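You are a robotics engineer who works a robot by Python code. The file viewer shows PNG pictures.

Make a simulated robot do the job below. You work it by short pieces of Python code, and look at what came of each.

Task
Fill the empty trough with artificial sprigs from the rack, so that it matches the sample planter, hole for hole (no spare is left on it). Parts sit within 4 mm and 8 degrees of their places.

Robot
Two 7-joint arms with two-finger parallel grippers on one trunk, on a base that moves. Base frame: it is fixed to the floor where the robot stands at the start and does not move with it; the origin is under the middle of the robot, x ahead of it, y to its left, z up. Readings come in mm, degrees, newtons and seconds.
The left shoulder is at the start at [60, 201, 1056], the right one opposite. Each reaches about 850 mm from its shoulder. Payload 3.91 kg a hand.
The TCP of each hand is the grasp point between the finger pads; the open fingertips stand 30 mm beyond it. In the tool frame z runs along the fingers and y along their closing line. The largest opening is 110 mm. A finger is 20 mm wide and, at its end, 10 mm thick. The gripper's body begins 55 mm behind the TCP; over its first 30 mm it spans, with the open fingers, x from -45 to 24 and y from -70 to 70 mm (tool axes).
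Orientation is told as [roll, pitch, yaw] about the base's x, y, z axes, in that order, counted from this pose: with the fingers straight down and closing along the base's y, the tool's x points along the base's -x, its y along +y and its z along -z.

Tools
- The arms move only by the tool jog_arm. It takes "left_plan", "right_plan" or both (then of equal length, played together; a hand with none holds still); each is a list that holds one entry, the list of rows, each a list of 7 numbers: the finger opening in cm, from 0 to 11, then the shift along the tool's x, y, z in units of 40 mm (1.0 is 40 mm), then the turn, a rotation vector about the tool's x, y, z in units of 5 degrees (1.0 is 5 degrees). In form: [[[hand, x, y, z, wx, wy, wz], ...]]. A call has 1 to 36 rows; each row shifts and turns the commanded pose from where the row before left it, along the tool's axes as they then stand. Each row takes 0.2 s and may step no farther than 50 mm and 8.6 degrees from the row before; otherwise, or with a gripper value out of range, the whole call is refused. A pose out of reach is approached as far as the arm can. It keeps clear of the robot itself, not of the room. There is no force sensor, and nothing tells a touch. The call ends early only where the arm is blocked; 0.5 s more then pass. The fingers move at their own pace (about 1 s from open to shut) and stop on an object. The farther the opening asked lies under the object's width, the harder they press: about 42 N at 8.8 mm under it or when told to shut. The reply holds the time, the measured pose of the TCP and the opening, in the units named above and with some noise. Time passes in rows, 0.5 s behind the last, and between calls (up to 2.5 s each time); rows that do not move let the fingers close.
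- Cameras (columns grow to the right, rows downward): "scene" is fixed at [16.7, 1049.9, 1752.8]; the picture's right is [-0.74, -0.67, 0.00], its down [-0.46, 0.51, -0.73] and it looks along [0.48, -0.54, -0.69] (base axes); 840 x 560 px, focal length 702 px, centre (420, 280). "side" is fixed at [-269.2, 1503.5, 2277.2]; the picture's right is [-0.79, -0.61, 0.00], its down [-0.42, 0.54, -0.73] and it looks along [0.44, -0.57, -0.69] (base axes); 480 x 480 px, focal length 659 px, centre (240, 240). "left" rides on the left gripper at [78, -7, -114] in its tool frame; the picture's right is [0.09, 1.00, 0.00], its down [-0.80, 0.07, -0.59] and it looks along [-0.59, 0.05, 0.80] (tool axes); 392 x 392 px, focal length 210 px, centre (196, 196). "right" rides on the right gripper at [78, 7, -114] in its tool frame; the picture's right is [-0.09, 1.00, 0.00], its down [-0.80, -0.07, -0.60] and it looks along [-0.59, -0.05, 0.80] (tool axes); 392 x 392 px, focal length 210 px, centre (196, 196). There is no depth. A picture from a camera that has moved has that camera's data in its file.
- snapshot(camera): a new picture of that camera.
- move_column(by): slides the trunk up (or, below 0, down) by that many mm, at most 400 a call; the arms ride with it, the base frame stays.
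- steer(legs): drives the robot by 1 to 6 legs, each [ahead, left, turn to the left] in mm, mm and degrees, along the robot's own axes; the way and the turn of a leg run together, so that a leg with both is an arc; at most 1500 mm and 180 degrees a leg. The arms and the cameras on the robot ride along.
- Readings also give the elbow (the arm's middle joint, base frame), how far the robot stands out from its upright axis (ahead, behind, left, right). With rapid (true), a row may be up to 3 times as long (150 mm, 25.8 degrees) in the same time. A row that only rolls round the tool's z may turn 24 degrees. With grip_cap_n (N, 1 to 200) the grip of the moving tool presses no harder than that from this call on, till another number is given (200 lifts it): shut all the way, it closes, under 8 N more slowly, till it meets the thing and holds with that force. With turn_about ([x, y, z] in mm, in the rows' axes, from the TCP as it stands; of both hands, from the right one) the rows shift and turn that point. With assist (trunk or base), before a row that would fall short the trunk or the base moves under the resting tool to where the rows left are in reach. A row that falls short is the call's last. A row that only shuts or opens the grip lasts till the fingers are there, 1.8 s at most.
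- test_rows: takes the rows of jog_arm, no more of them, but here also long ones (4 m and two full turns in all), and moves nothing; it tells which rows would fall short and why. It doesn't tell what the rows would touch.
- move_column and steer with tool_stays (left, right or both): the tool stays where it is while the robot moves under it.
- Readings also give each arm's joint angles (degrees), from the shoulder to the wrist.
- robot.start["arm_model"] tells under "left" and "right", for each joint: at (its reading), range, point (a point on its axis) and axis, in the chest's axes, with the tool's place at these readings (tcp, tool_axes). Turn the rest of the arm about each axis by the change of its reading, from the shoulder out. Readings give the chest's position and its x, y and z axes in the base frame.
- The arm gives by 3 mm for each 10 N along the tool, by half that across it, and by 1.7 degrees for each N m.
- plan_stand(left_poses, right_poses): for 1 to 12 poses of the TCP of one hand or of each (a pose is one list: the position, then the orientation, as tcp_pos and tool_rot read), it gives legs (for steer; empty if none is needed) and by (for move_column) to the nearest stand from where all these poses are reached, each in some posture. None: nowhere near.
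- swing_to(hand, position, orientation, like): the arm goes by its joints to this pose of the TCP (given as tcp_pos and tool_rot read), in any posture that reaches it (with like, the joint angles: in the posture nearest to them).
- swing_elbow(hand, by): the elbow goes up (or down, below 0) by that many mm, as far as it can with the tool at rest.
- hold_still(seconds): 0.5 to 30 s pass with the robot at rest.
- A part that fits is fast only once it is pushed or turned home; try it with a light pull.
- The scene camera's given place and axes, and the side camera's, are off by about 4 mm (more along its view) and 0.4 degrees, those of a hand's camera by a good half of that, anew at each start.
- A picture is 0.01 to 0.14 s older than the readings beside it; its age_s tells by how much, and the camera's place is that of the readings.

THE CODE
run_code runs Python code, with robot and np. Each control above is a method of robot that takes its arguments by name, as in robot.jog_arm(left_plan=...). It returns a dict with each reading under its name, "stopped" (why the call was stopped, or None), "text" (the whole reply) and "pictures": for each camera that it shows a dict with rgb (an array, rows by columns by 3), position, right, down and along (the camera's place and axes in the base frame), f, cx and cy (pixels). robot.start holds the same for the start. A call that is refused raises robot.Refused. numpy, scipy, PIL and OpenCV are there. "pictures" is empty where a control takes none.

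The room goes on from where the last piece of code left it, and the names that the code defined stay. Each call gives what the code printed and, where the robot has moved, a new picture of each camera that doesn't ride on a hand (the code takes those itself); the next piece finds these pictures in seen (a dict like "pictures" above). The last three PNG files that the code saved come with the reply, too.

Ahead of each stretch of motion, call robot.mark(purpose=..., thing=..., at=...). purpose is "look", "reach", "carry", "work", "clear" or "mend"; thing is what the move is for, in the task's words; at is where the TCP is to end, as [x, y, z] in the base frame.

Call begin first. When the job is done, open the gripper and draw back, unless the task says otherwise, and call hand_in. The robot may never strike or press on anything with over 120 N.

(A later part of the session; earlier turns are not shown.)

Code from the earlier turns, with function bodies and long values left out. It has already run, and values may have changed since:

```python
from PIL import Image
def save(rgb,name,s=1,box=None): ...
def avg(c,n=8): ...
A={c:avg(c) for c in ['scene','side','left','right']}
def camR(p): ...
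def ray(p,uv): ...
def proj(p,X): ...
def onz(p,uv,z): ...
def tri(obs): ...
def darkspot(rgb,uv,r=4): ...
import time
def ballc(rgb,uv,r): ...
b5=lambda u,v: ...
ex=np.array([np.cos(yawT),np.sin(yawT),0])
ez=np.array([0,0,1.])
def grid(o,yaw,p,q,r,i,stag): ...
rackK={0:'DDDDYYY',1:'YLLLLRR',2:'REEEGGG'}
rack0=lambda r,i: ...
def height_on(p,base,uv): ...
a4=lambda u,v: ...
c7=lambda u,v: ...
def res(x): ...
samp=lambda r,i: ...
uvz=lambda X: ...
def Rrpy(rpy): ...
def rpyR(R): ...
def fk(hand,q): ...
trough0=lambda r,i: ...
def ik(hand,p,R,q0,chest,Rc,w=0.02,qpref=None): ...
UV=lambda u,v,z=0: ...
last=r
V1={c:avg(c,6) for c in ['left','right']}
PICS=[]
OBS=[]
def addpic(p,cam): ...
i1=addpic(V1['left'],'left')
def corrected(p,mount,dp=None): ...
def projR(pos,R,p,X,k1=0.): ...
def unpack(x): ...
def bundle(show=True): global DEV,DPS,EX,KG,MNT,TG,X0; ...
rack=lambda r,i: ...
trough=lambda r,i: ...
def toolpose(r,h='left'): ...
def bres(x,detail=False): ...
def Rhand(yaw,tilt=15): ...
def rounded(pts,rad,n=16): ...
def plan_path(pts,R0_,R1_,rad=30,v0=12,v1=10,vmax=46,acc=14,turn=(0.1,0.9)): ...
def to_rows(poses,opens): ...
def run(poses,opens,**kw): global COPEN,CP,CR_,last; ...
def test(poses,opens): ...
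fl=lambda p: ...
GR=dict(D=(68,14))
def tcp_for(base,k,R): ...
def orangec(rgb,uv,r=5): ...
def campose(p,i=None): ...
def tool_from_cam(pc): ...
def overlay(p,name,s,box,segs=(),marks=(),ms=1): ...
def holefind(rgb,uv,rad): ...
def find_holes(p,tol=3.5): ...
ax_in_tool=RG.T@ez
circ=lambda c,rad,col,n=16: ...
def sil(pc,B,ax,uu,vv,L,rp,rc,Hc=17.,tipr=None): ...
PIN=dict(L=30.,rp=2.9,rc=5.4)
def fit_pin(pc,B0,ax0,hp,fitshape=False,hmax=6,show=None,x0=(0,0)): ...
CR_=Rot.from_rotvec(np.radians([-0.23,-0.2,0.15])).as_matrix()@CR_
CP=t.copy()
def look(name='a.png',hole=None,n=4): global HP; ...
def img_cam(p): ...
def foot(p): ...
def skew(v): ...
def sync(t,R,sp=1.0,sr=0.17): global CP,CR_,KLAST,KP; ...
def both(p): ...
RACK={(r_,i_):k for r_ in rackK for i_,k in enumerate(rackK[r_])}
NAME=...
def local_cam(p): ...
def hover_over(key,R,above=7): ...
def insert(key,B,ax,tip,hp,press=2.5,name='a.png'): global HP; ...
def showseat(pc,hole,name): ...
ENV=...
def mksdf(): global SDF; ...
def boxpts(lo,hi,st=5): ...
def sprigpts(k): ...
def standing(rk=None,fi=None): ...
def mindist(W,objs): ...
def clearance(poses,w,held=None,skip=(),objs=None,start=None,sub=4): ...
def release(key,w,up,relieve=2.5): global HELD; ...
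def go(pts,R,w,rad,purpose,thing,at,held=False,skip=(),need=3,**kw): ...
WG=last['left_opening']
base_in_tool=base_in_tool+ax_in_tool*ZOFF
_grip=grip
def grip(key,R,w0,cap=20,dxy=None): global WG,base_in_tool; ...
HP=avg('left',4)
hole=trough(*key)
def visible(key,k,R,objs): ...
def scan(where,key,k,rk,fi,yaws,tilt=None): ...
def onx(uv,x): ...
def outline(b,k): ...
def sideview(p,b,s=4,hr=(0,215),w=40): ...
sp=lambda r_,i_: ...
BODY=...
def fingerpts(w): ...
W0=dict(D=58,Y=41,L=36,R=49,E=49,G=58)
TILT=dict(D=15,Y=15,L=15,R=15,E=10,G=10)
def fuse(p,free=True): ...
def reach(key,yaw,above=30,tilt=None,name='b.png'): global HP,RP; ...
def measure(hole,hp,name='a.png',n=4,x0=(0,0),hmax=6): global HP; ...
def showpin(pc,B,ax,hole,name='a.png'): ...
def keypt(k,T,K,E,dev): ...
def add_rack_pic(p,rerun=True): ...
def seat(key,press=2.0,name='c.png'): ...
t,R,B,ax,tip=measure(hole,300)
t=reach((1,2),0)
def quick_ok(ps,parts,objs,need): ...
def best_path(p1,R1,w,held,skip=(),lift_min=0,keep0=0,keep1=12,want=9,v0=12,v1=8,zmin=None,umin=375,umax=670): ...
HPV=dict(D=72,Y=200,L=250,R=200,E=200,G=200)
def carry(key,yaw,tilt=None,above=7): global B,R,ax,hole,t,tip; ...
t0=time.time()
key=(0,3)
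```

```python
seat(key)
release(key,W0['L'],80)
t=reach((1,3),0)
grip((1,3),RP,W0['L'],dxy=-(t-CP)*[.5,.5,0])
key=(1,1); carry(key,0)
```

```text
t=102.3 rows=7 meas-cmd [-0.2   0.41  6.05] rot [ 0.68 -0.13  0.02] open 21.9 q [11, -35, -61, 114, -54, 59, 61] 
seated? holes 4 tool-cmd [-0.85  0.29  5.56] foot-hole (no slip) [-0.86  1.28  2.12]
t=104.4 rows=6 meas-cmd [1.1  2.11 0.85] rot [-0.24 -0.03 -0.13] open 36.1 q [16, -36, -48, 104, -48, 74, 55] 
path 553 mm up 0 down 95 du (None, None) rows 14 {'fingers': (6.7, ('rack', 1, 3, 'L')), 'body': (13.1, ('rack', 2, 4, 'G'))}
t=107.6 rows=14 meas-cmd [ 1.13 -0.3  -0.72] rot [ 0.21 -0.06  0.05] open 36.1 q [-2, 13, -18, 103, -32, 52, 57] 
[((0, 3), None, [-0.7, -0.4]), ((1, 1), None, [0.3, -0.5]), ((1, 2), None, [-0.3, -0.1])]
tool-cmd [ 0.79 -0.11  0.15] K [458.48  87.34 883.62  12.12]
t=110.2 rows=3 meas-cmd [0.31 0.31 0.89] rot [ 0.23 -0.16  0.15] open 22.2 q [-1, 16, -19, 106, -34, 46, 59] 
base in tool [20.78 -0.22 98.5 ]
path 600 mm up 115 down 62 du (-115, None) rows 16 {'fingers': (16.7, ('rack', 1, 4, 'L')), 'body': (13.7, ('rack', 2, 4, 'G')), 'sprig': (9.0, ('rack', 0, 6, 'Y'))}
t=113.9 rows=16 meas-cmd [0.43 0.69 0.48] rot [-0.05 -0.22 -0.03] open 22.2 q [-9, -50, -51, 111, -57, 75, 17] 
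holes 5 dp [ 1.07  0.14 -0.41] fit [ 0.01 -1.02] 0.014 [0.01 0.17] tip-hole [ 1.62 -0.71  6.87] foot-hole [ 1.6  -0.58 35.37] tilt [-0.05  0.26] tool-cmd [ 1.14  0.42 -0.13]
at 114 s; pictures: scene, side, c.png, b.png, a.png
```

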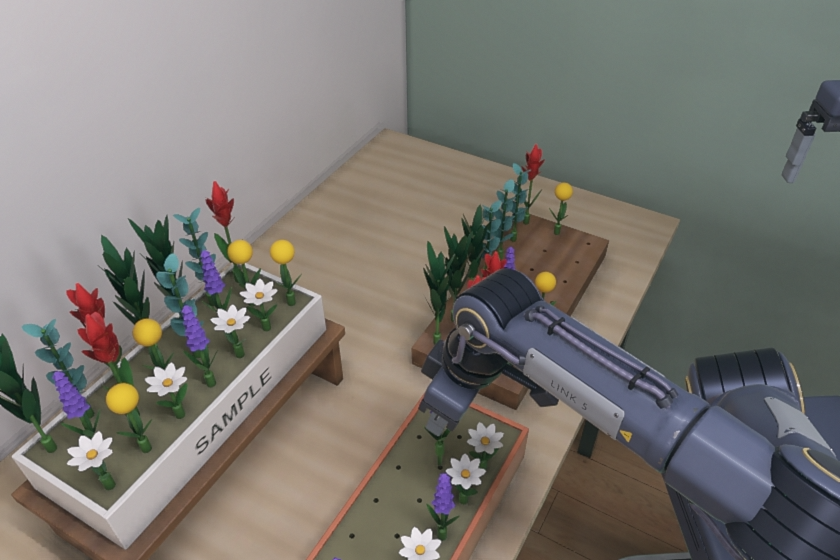

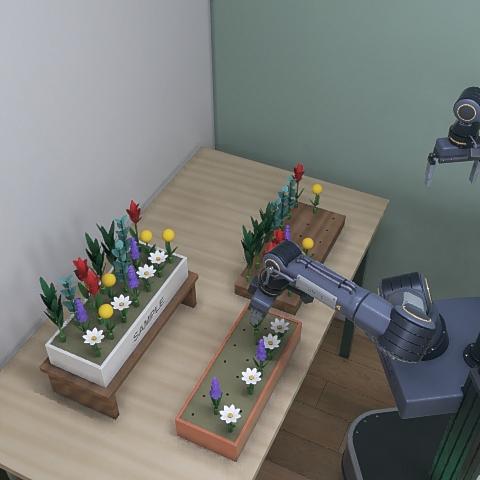

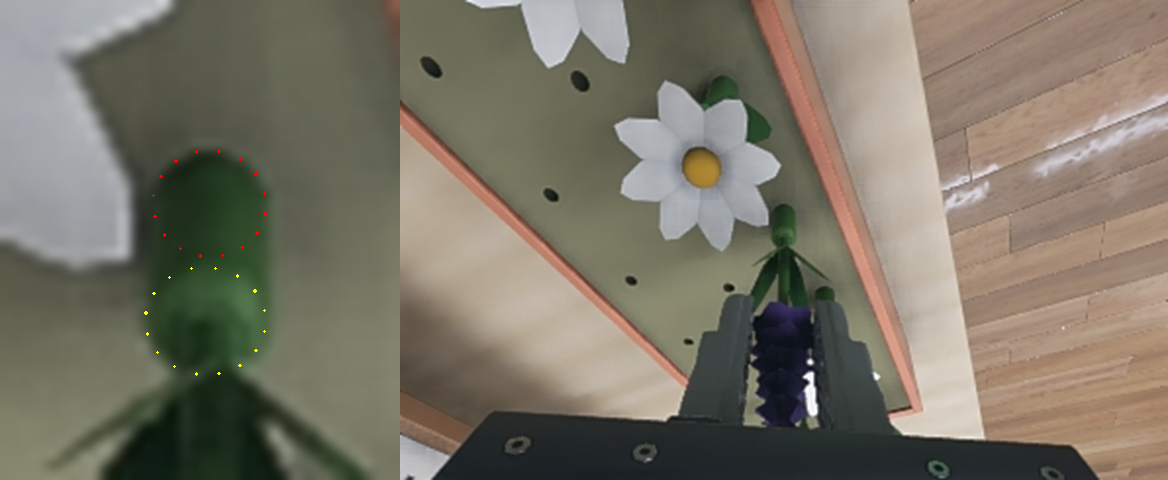

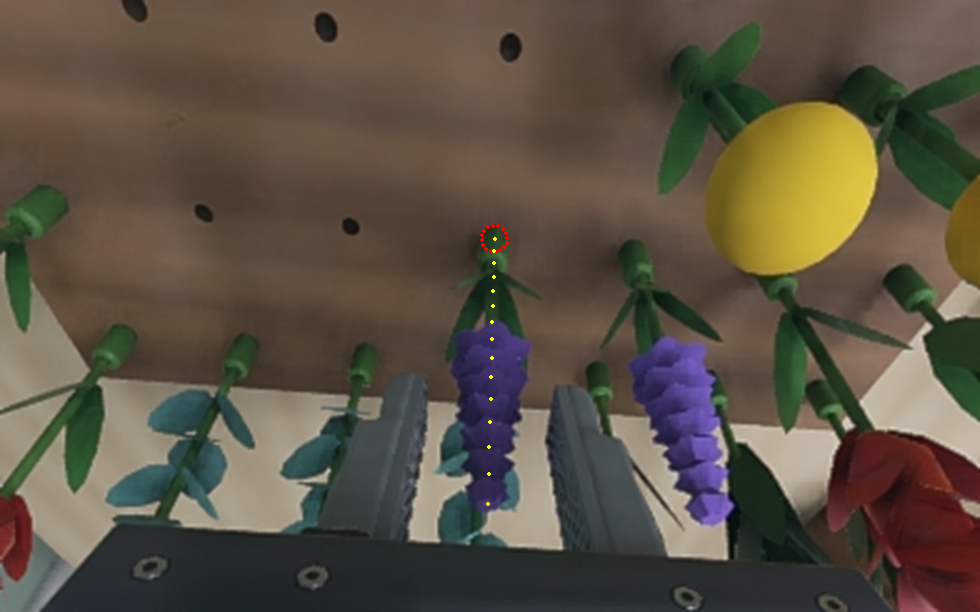

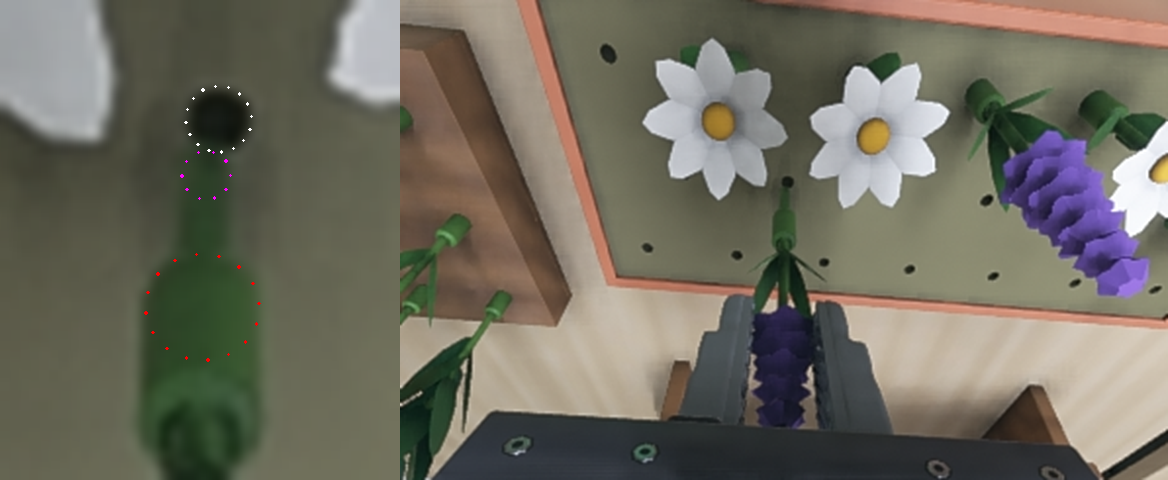

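```python
seat(key); print(uvz(np.array(last['left_elbow'])))
release(key,W0['L'],80)
t=reach((0,4),0)
grip((0,4),RP,W0['Y'],dxy=-(t-CP)*[.5,.5,0])
key=(0,5); carry(key,0); print(uvz(np.array(last['left_elbow'])))
```

```text
t=115.6 rows=7 meas-cmd [-0.84  0.31  1.7 ] rot [ 0.2  -0.46  0.02] open 22.2 q [-10, -50, -56, 115, -61, 69, 18] 
seated? holes 4 tool-cmd [ 0.61 -0.49  3.02] foot-hole (no slip) [-0.23  0.16  1.24]
[ 111.36  655.68 1243.  ]
t=117.7 rows=6 meas-cmd [-1.64  0.31  0.1 ] rot [ 0.08 -0.38  0.1 ] open 35.9 q [-7, -48, -44, 106, -53, 81, 15] 
path 365 mm up 20 down 15 du (None, None) rows 10 {'fingers': (10.4, ('rack', 0, 4, 'Y')), 'body': (47.5, ('rack', 1, 5, 'R'))}
t=120.4 rows=10 meas-cmd [-0.18 -1.87 -0.74] rot [ 0.14 -0.18  0.03] open 40.9 q [-16, -3, -28, 118, -39, 55, 64] 
[((0, 1), None, [-1.1, -0.8]), ((0, 2), None, [-0.7, -1.0]), ((0, 3), None, [-0.8, -0.5]), ((0, 4), 'Y', [-0.5, -1.7]), ((0, 5), 'Y', [0.8, -0.8]), ((1, 1), None, [-0.7, -1.0]), ((1, 2), None, [-0.6, -0.3]), ((1, 3), None, [-0.8, -0.2])]
tool-cmd [ 0.33 -0.77 -0.38] K [458.55  87.16 883.49  12.1 ]
t=122.6 rows=3 meas-cmd [0.35 0.31 0.29] rot [-0.17 -0.14 -0.05] open 31.2 q [-14, 0, -29, 121, -40, 48, 64] 
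base in tool [ 25.69  -0.07 112.5 ]
path 705 mm up 75 down 62 du (-115, -65) rows 18 {'fingers': (15.2, ('rack', 0, 5, 'Y')), 'body': (28.7, ('rack', 1, 5, 'R')), 'sprig': (9.1, ('trough', 0, 4, 'D'))}
t=127.3 rows=18 meas-cmd [ 0.27  0.3  -2.24] rot [ 0.  -0.   0.2] open 31.2 q [-10, -65, -54, 85, -67, 91, -14] 
holes 3 dp [ 0.05  0.39 -0.74] fit [ 0.58 -1.31] 0.012 [0.01 0.17] tip-hole [ 0.88 -0.73  4.89] foot-hole [ 0.78 -0.56 33.39] tilt [-0.21  0.33] tool-cmd [-0.11  0.53 -2.11]
[  76.22  682.77 1172.5 ]
at 127 s; pictures: scene, side, c.png, b.png, a.png
```

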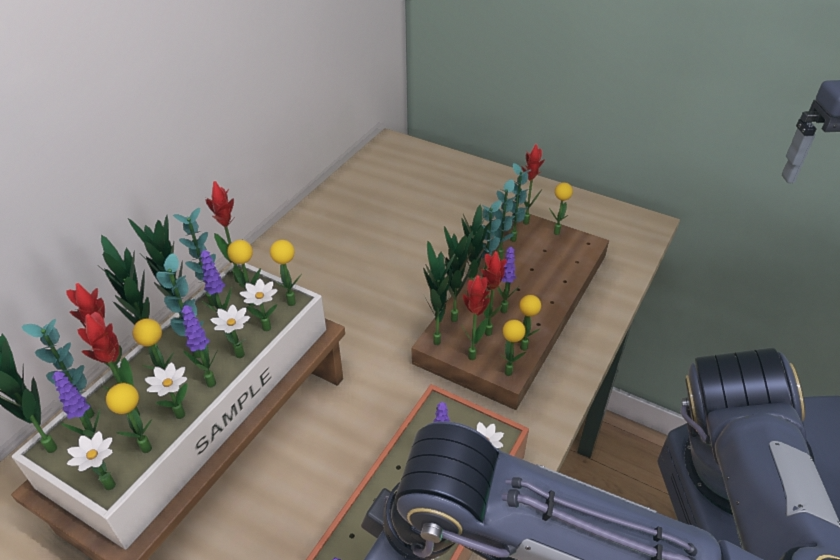

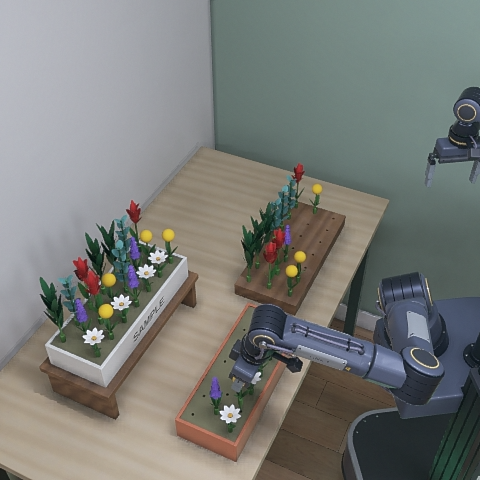

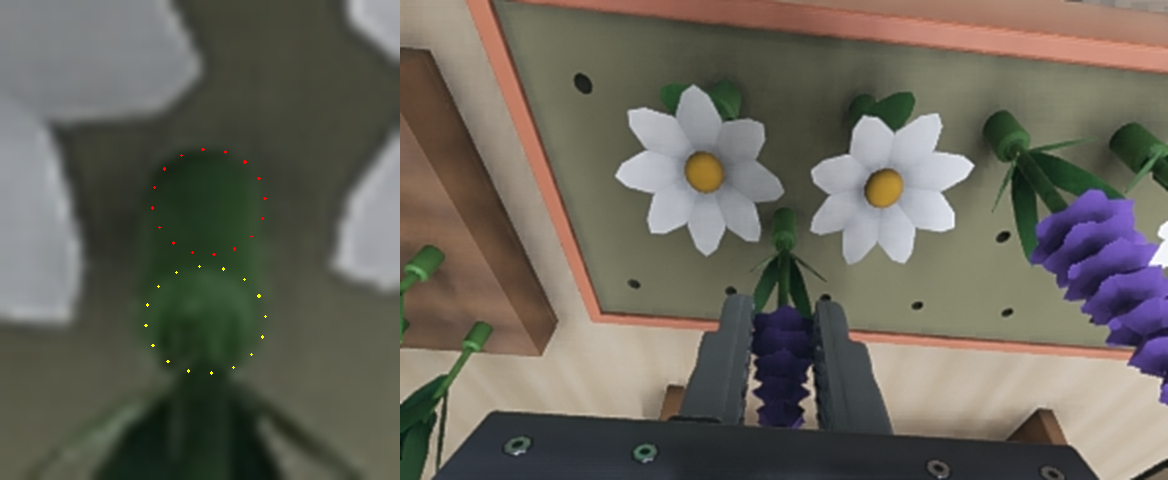

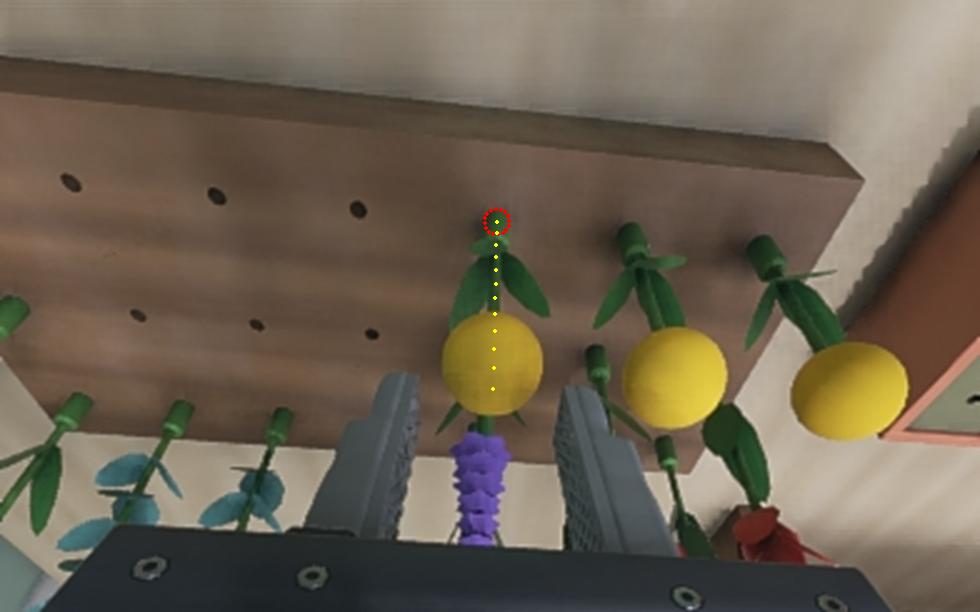

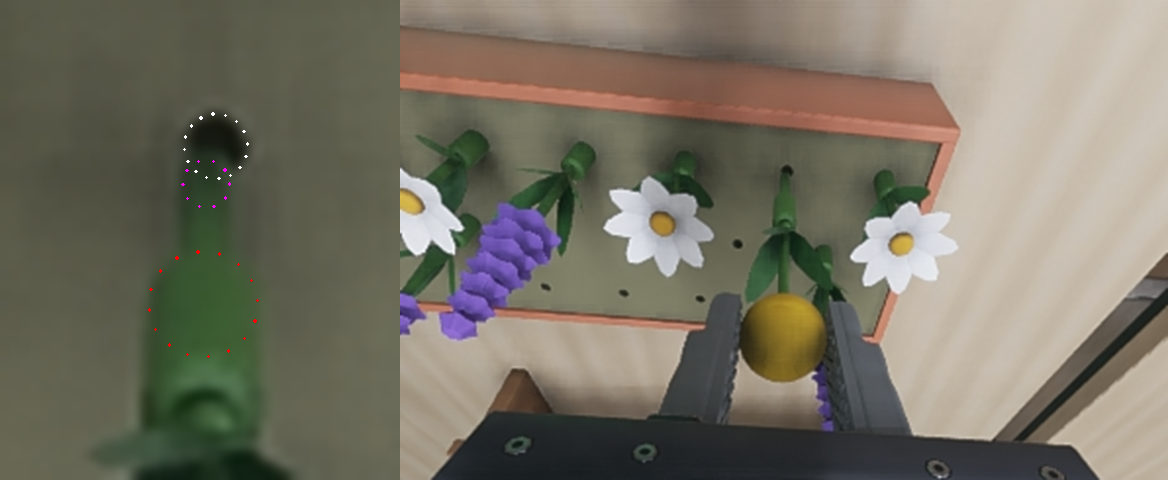

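```python
def grip(key,R,w0,cap=20,dxy=None):
    global base_in_tool,WG
    _grip(key,R,w0,cap,dxy); base_in_tool=base_in_tool+ax_in_tool*(883.4-KG[2]); WG=last['left_opening']
seat(key)
release(key,W0['Y'],36)
t=reach((0,5),0)
grip((0,5),RP,W0['Y'],dxy=-(t-CP)*[.5,.5,0])
key=(1,3); carry(key,0); print(uvz(np.array(last['left_elbow'])))
```

```text
t=128.9 rows=7 meas-cmd [0.1  0.29 0.71] rot [0.01 0.   0.09] open 31.2 q [-10, -68, -56, 88, -69, 89, -14] 
seated? holes 2 tool-cmd [-0.14  0.45  1.25] foot-hole (no slip) [-0.57  0.53  0.91]
t=130.5 rows=4 meas-cmd [ 0.3   0.39 -0.19] rot [-0.08 -0.02  0.07] open 41.3 q [-10, -64, -53, 84, -66, 92, -15] 
path 524 mm up 60 down 15 du (None, None) rows 14 {'fingers': (10.4, ('rack', 0, 5, 'Y')), 'body': (47.5, ('rack', 1, 6, 'R'))}
t=133.9 rows=14 meas-cmd [ 1.67 -1.58  0.19] rot [-0.09 -0.02  0.17] open 41.3 q [-20, -13, -37, 122, -44, 57, 59] 
[((0, 2), None, [0.7, -0.8]), ((0, 3), None, [0.8, -0.9]), ((0, 4), None, [0.5, -0.5]), ((0, 5), 'Y', [1.2, -2.2]), ((0, 6), 'Y', [2.8, -0.7]), ((1, 1), None, [0.7, -1.0]), ((1, 2), None, [0.8, -0.4]), ((1, 3), None, [0.6, -0.2])]
tool-cmd [ 0.83 -1.41  0.54] K [458.4   87.11 883.5   12.1 ]
t=136.1 rows=3 meas-cmd [-0.32 -0.63  2.98] rot [0.03 0.31 0.13] open 31.1 q [-19, -10, -40, 125, -44, 50, 59] 
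base in tool [ 25.48  -0.68 113.46]
path 592 mm up 175 down 22 du (None, 65) rows 16 {'fingers': (14.9, ('rack', 0, 6, 'Y')), 'body': (28.9, ('rack', 1, 6, 'R')), 'sprig': (13.4, ('rack', 0, 6, 'Y'))}
t=139.8 rows=16 meas-cmd [-1.48 -1.03  0.41] rot [-0.05 -0.22 -0.03] open 31.1 q [-12, -58, -54, 95, -63, 85, 0] 
holes 5 dp [ 0.31  0.03 -0.09] fit [-0.61 -1.47] 0.021 [0.01 0.16] tip-hole [-0.5  -2.46  6.92] foot-hole [-0.6  -2.28 35.42] tilt [-0.21  0.35] tool-cmd [-0.72 -0.86 -0.09]
[ 103.86  679.56 1202.1 ]
at 140 s; pictures: scene, side, c.png, b.png, a.png
```

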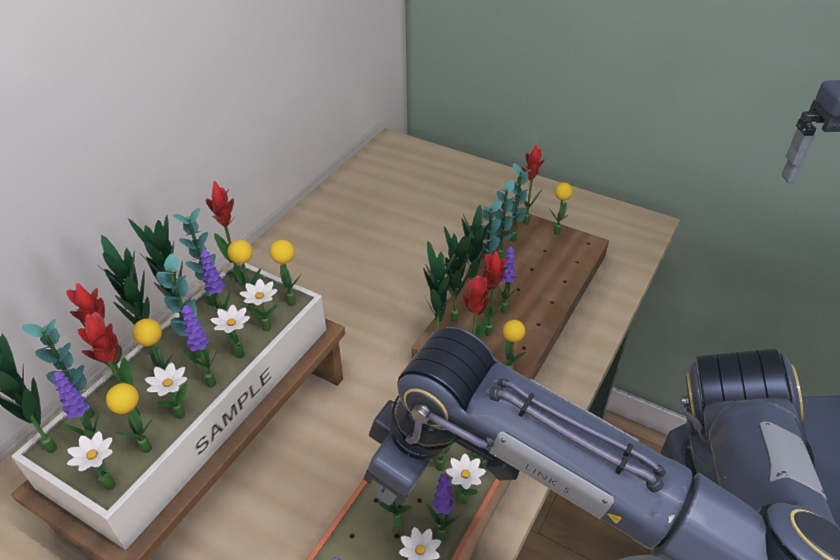

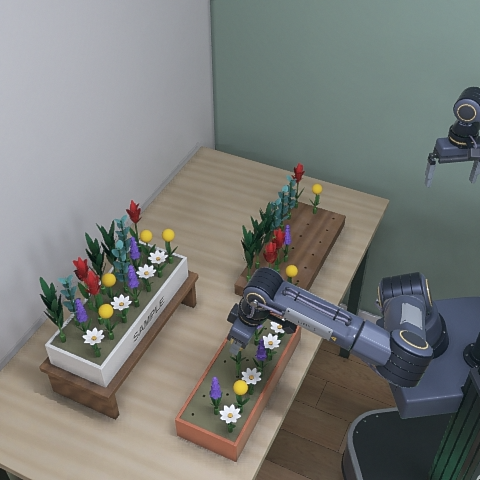

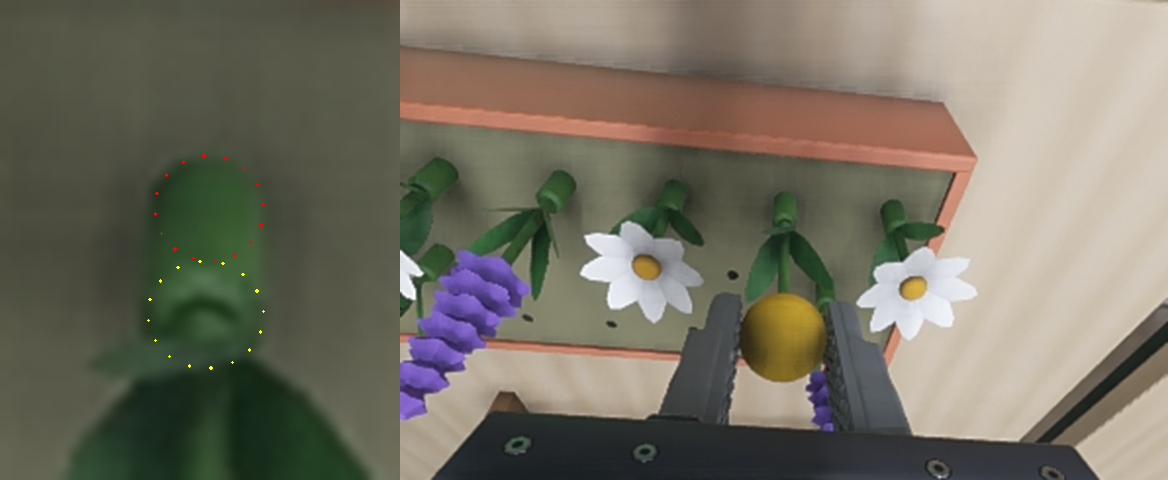

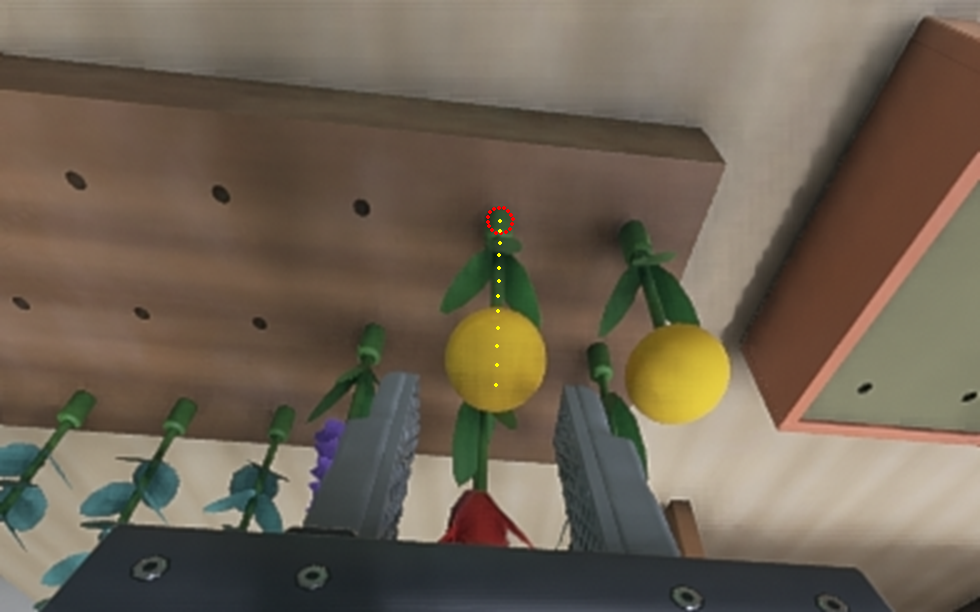

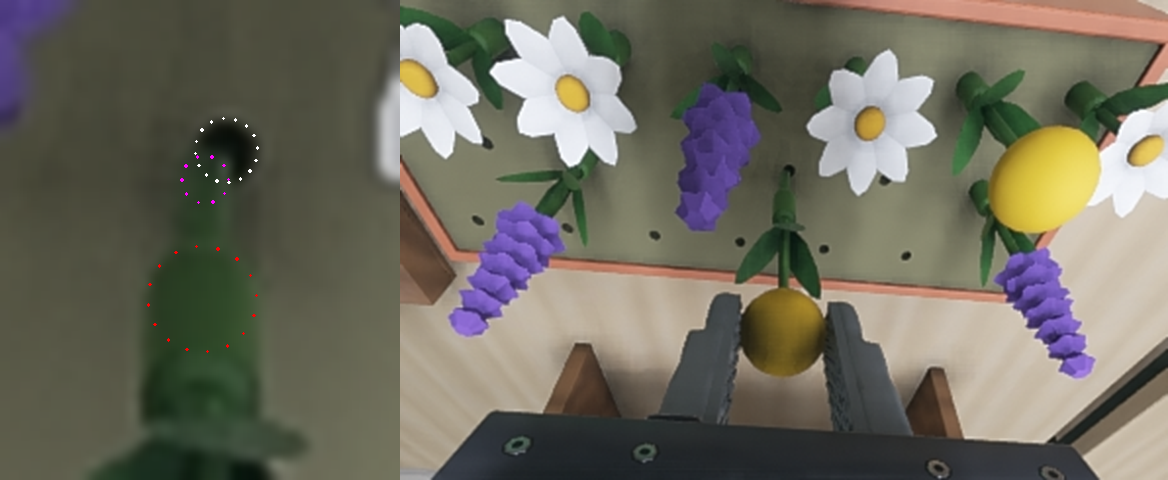

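```python
seat(key,press=2.5)
release(key,W0['Y'],36)
t=reach((0,6),0)
grip((0,6),RP,W0['Y'],dxy=-(t-CP)*[.5,.5,0])
key=(0,0); carry(key,0); print(uvz(np.array(last['left_elbow'])))
```

```text
t=141.5 rows=7 meas-cmd [1.   1.05 3.84] rot [ 0.1  -0.48 -0.11] open 31.1 q [-14, -61, -58, 98, -66, 82, 1] 
seated? holes 1 tool-cmd [1.15 0.97 3.48] foot-hole (no slip) [2.99 2.22 1.1 ]
t=143.3 rows=4 meas-cmd [0.9  1.85 1.24] rot [-0.17 -0.12  0.04] open 41.3 q [-13, -58, -54, 93, -63, 86, 0] 
path 392 mm up 60 down 35 du (None, None) rows 11 {'fingers': (10.4, ('rack', 0, 6, 'Y')), 'body': (47.6, ('rack', 1, 6, 'R'))}
t=146.6 rows=11 meas-cmd [-0.86  0.7   0.78] rot [-0.17 -0.14  0.05] open 41.3 q [-18, -24, -40, 124, -49, 61, 53] 
[((0, 3), None, [-0.8, -0.3]), ((0, 4), None, [-0.8, -0.1]), ((0, 5), None, [-0.7, 0.1]), ((0, 6), 'Y', [-0.1, -1.3]), ((1, 2), None, [-0.8, 0.0]), ((1, 3), None, [-0.6, 0.2])]
tool-cmd [-0.48  0.7   0.07] K [458.47  87.02 883.46  12.09]
t=148.9 rows=3 meas-cmd [-0.93  1.72 -0.08] rot [ 0.19  0.04 -0.15] open 31.1 q [-18, -20, -45, 128, -50, 53, 53] 
base in tool [ 25.75  -0.73 112.8 ]
path 218 mm up 75 down 22 du (None, None) rows 7 {'fingers': (30.2, ('rack', 1, 6, 'R')), 'body': (28.7, ('rack', 1, 6, 'R')), 'sprig': (13.9, ('trough', 0, 1, 'D'))}
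t=150.7 rows=7 meas-cmd [-1.57  2.09 -1.04] rot [ 0.17  0.14 -0.15] open 31.2 q [-9, -52, -34, 124, -54, 82, 34] 
holes 2 dp [0.33 1.06 0.07] fit [-0.94 -1.47] 0.019 [0.01 0.16] tip-hole [-1.07  0.46  6.86] foot-hole [-0.98  0.65 35.36] tilt [0.18 0.39] tool-cmd [-0.41  2.14 -0.14]
[ 104.54  658.25 1238.8 ]
at 151 s; pictures: scene, side, c.png, b.png, a.png
```

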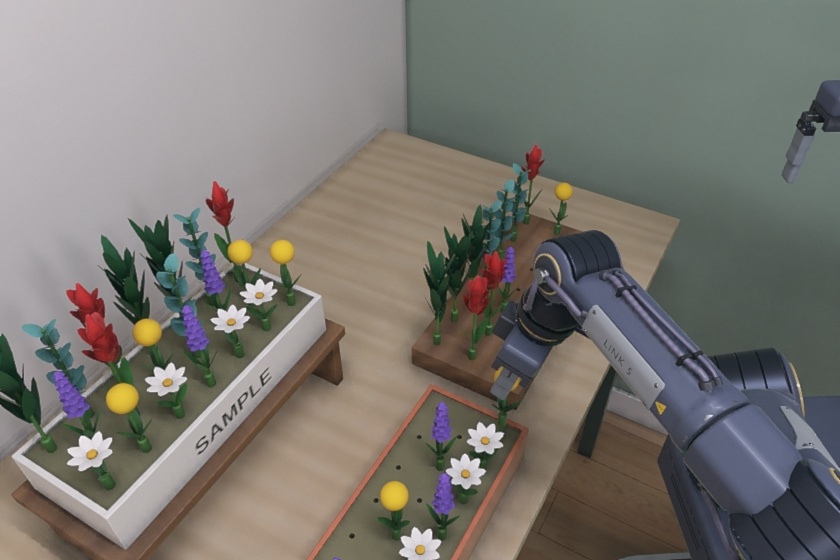

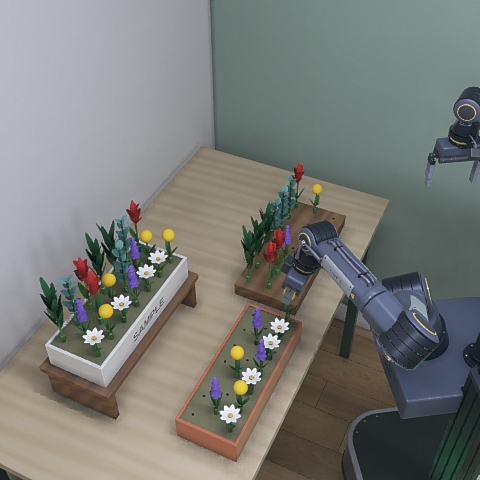

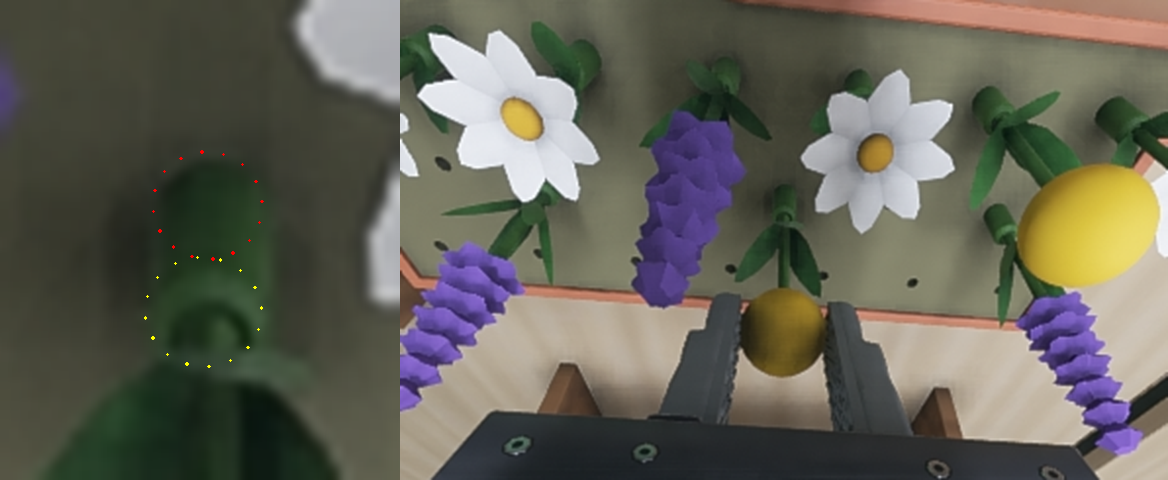

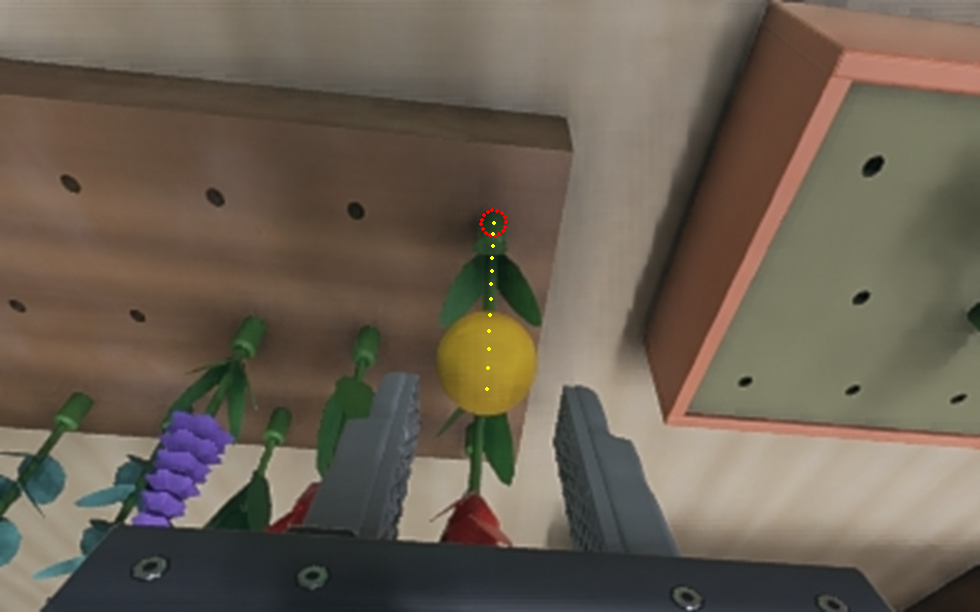

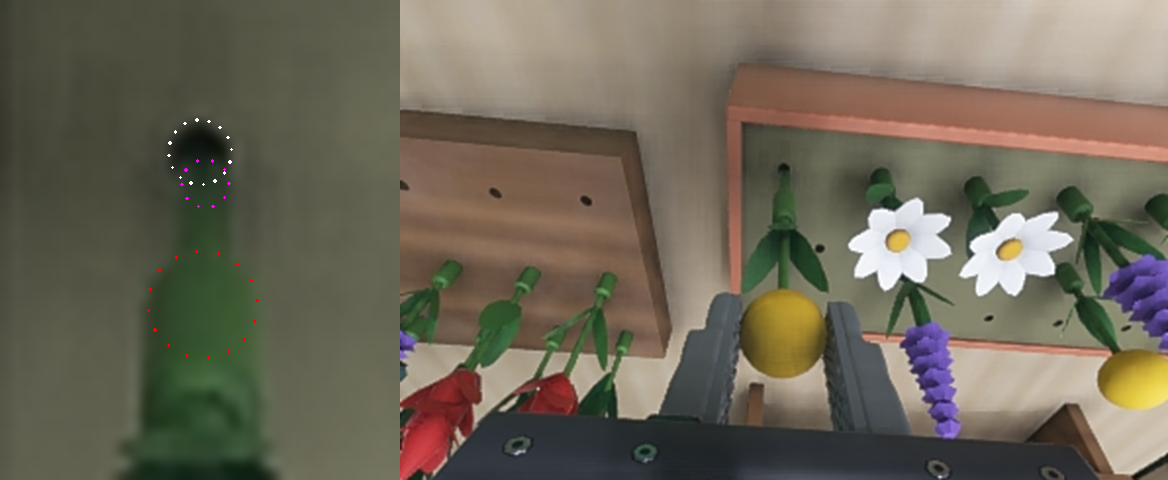

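```python
sh=ex*0.6; B=B+sh; tip=tip+sh
seat(key,press=2.0)
release(key,W0['Y'],36)
t=reach((1,0),0)
grip((1,0),RP,W0['Y'],dxy=-(t-CP)*[.5,.5,0])
key=(1,0); carry(key,0,above=11); print(uvz(np.array(last['left_elbow'])))
```

```text
t=152.3 rows=7 meas-cmd [-0.82  1.93  3.38] rot [ 0.23 -0.16 -0.04] open 31.2 q [-10, -52, -40, 128, -59, 76, 36] 
seated? holes 1 tool-cmd [-0.89  0.83  3.37] foot-hole (no slip) [-0.19 -0.38  1.47]
t=153.9 rows=4 meas-cmd [0.08 0.63 1.48] rot [ 0.23 -0.16  0.06] open 41.1 q [-8, -51, -34, 124, -54, 81, 35] 
path 527 mm up 20 down 15 du (None, None) rows 14 {'fingers': (10.4, ('rack', 1, 0, 'Y')), 'body': (45.7, ('rack', 2, 1, 'E'))}
t=157.5 rows=14 meas-cmd [ 1.12  1.25 -0.38] rot [ 0.32 -0.14 -0.02] open 41.1 q [-17, 38, -26, 72, -18, 63, 59] 
[((0, 0), None, [-0.8, -1.0]), ((0, 1), None, [-0.7, -0.8]), ((0, 2), None, [-0.7, -0.8]), ((1, 1), None, [-0.6, -0.4]), ((1, 2), None, [-0.8, -0.4]), ((1, 3), None, [-0.9, -0.3])]
tool-cmd [1.02 0.79 0.26] K [458.46  86.92 883.28  12.05]
t=159.8 rows=3 meas-cmd [-0.2   1.06  0.  ] rot [ 0.12 -0.08  0.03] open 30.7 q [-16, 40, -26, 75, -18, 58, 60] 
base in tool [ 25.17  -0.37 112.88]
path 628 mm up 75 down 22 du (-60, None) rows 16 {'fingers': (21.2, ('trough', 1, 1, 'L')), 'body': (24.5, ('rack', 2, 1, 'E')), 'sprig': (13.1, ('trough', 0, 0, 'Y'))}
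t=163.5 rows=16 meas-cmd [1.12 3.5  0.71] rot [ 0.12 -0.08  0.03] open 30.7 q [-15, -48, -44, 114, -57, 80, 28] 
holes 3 dp [0.54 0.89 0.74] fit [-0.44 -0.66] 0.017 [0.01 0.18] tip-hole [ 1.34  2.26 12.48] foot-hole [ 1.38  2.3  40.98] tilt [0.08 0.08] tool-cmd [1.51 2.75 1.47]
[ 137.75  653.85 1244.7 ]
at 163 s; pictures: scene, side, c.png, b.png, a.png
```

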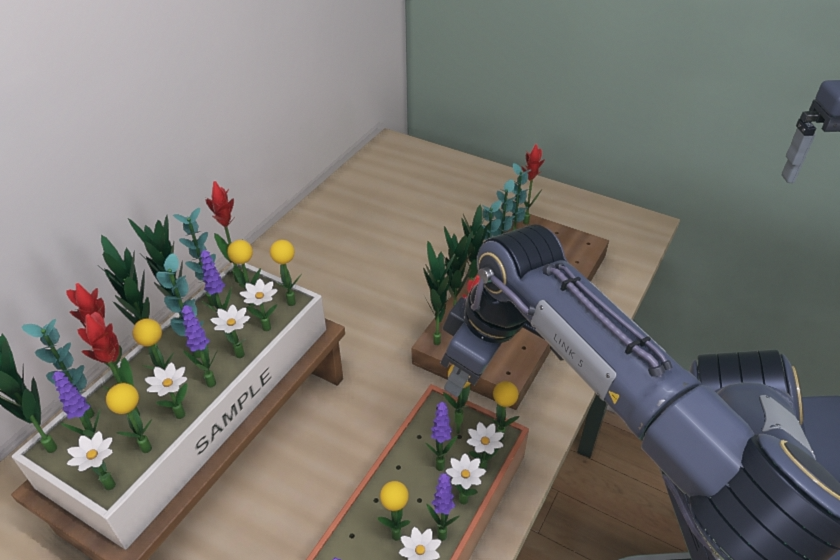

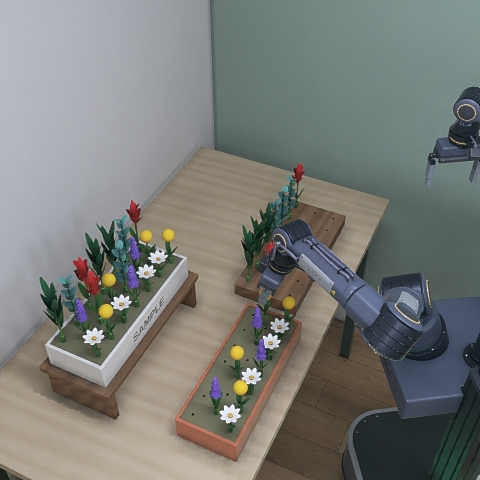

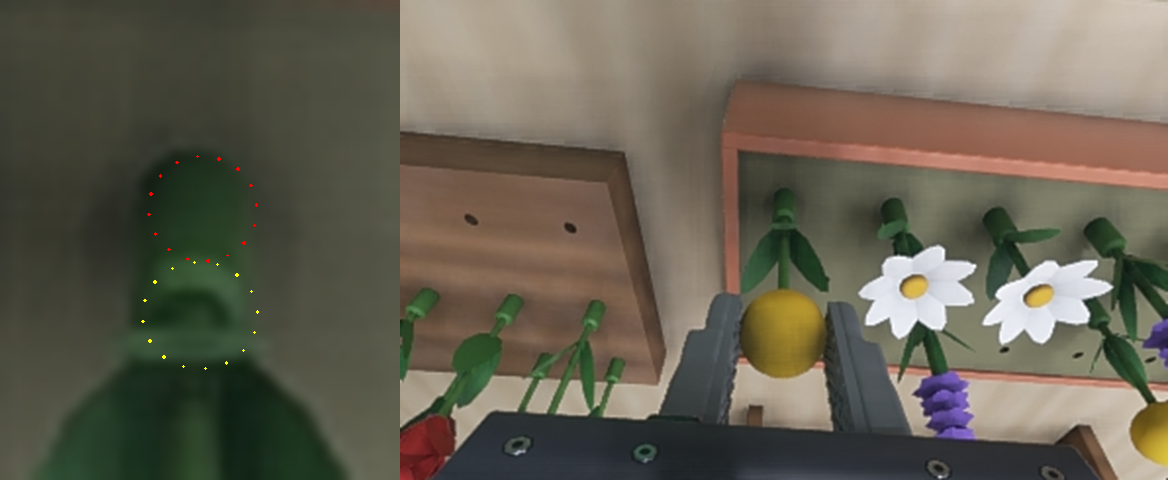

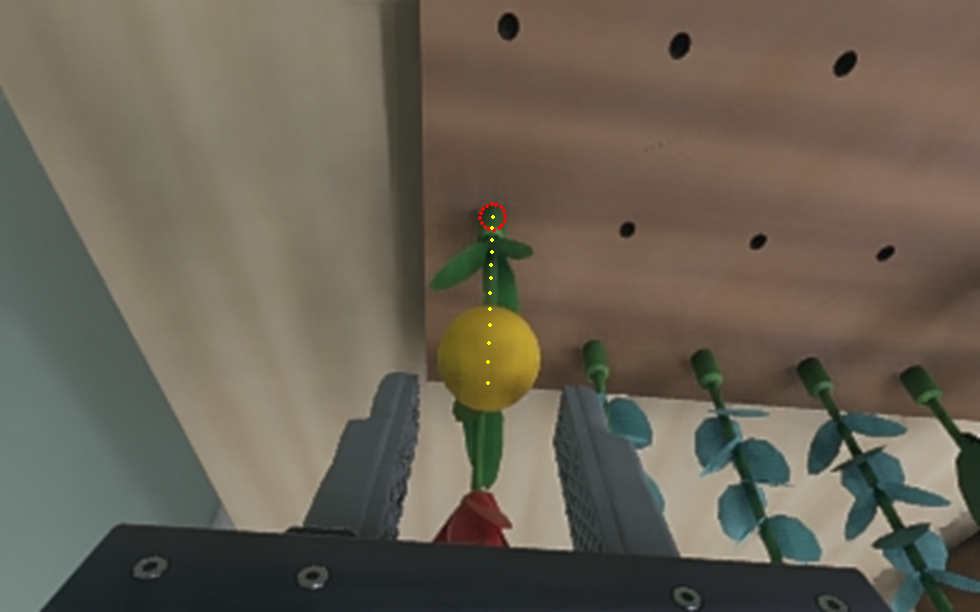

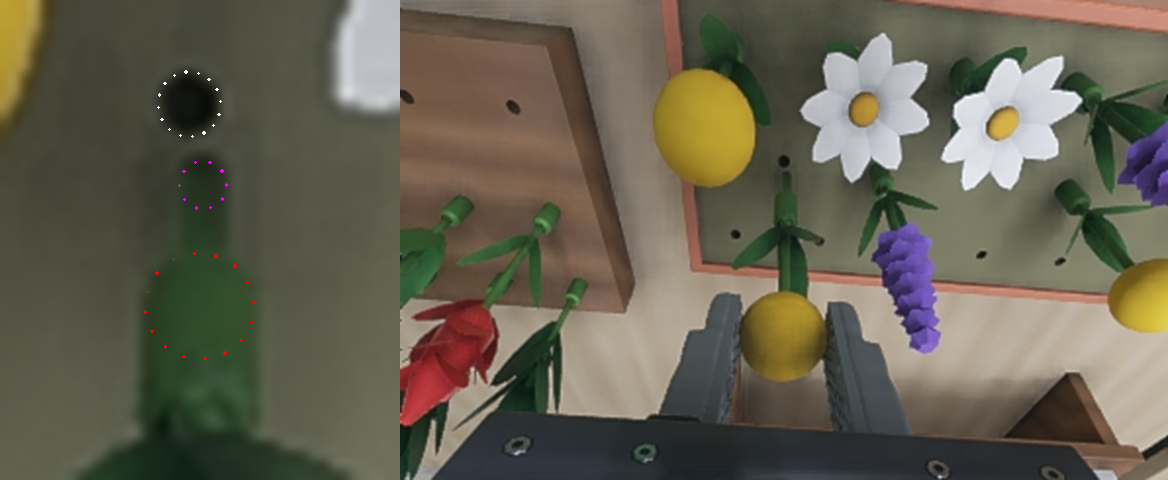

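```python
sh=np.array([-0.2,-0.5,0]); B=B+sh; tip=tip+sh
seat(key,press=2.0)
release(key,W0['Y'],36)
sc=corrected(A['scene'],MNT['scene']); v1=campose(V1['left'],i1)
pe=campose(PICS[-1][1],len(PICS)-1)
Image.fromarray(np.hstack([sideview(q,rack(2,j),3.5,(0,190),32) for j in (1,2,3) for q in (sc,pe)]+[sideview(v1,rack(2,3),3.5,(0,190),32)])).save('a.png')
HP=avg('left',4); save(HP['rgb'][:245],'b.png',3)
```

```text
t=165.4 rows=7 meas-cmd [-1.49  0.43  4.3 ] rot [ 0.29 -0.45  0.15] open 30.7 q [-15, -50, -50, 119, -62, 74, 31] 
seated? holes 3 tool-cmd [-0.31  0.97  3.86] foot-hole (no slip) [-0.33  0.03  0.62]
t=167.8 rows=4 meas-cmd [-0.29  1.13  0.7 ] rot [-0.1  -0.02  0.17] open 41.1 q [-15, -48, -44, 115, -57, 80, 29]
at 168 s; pictures: scene, side, c.png, a.png, b.png
```

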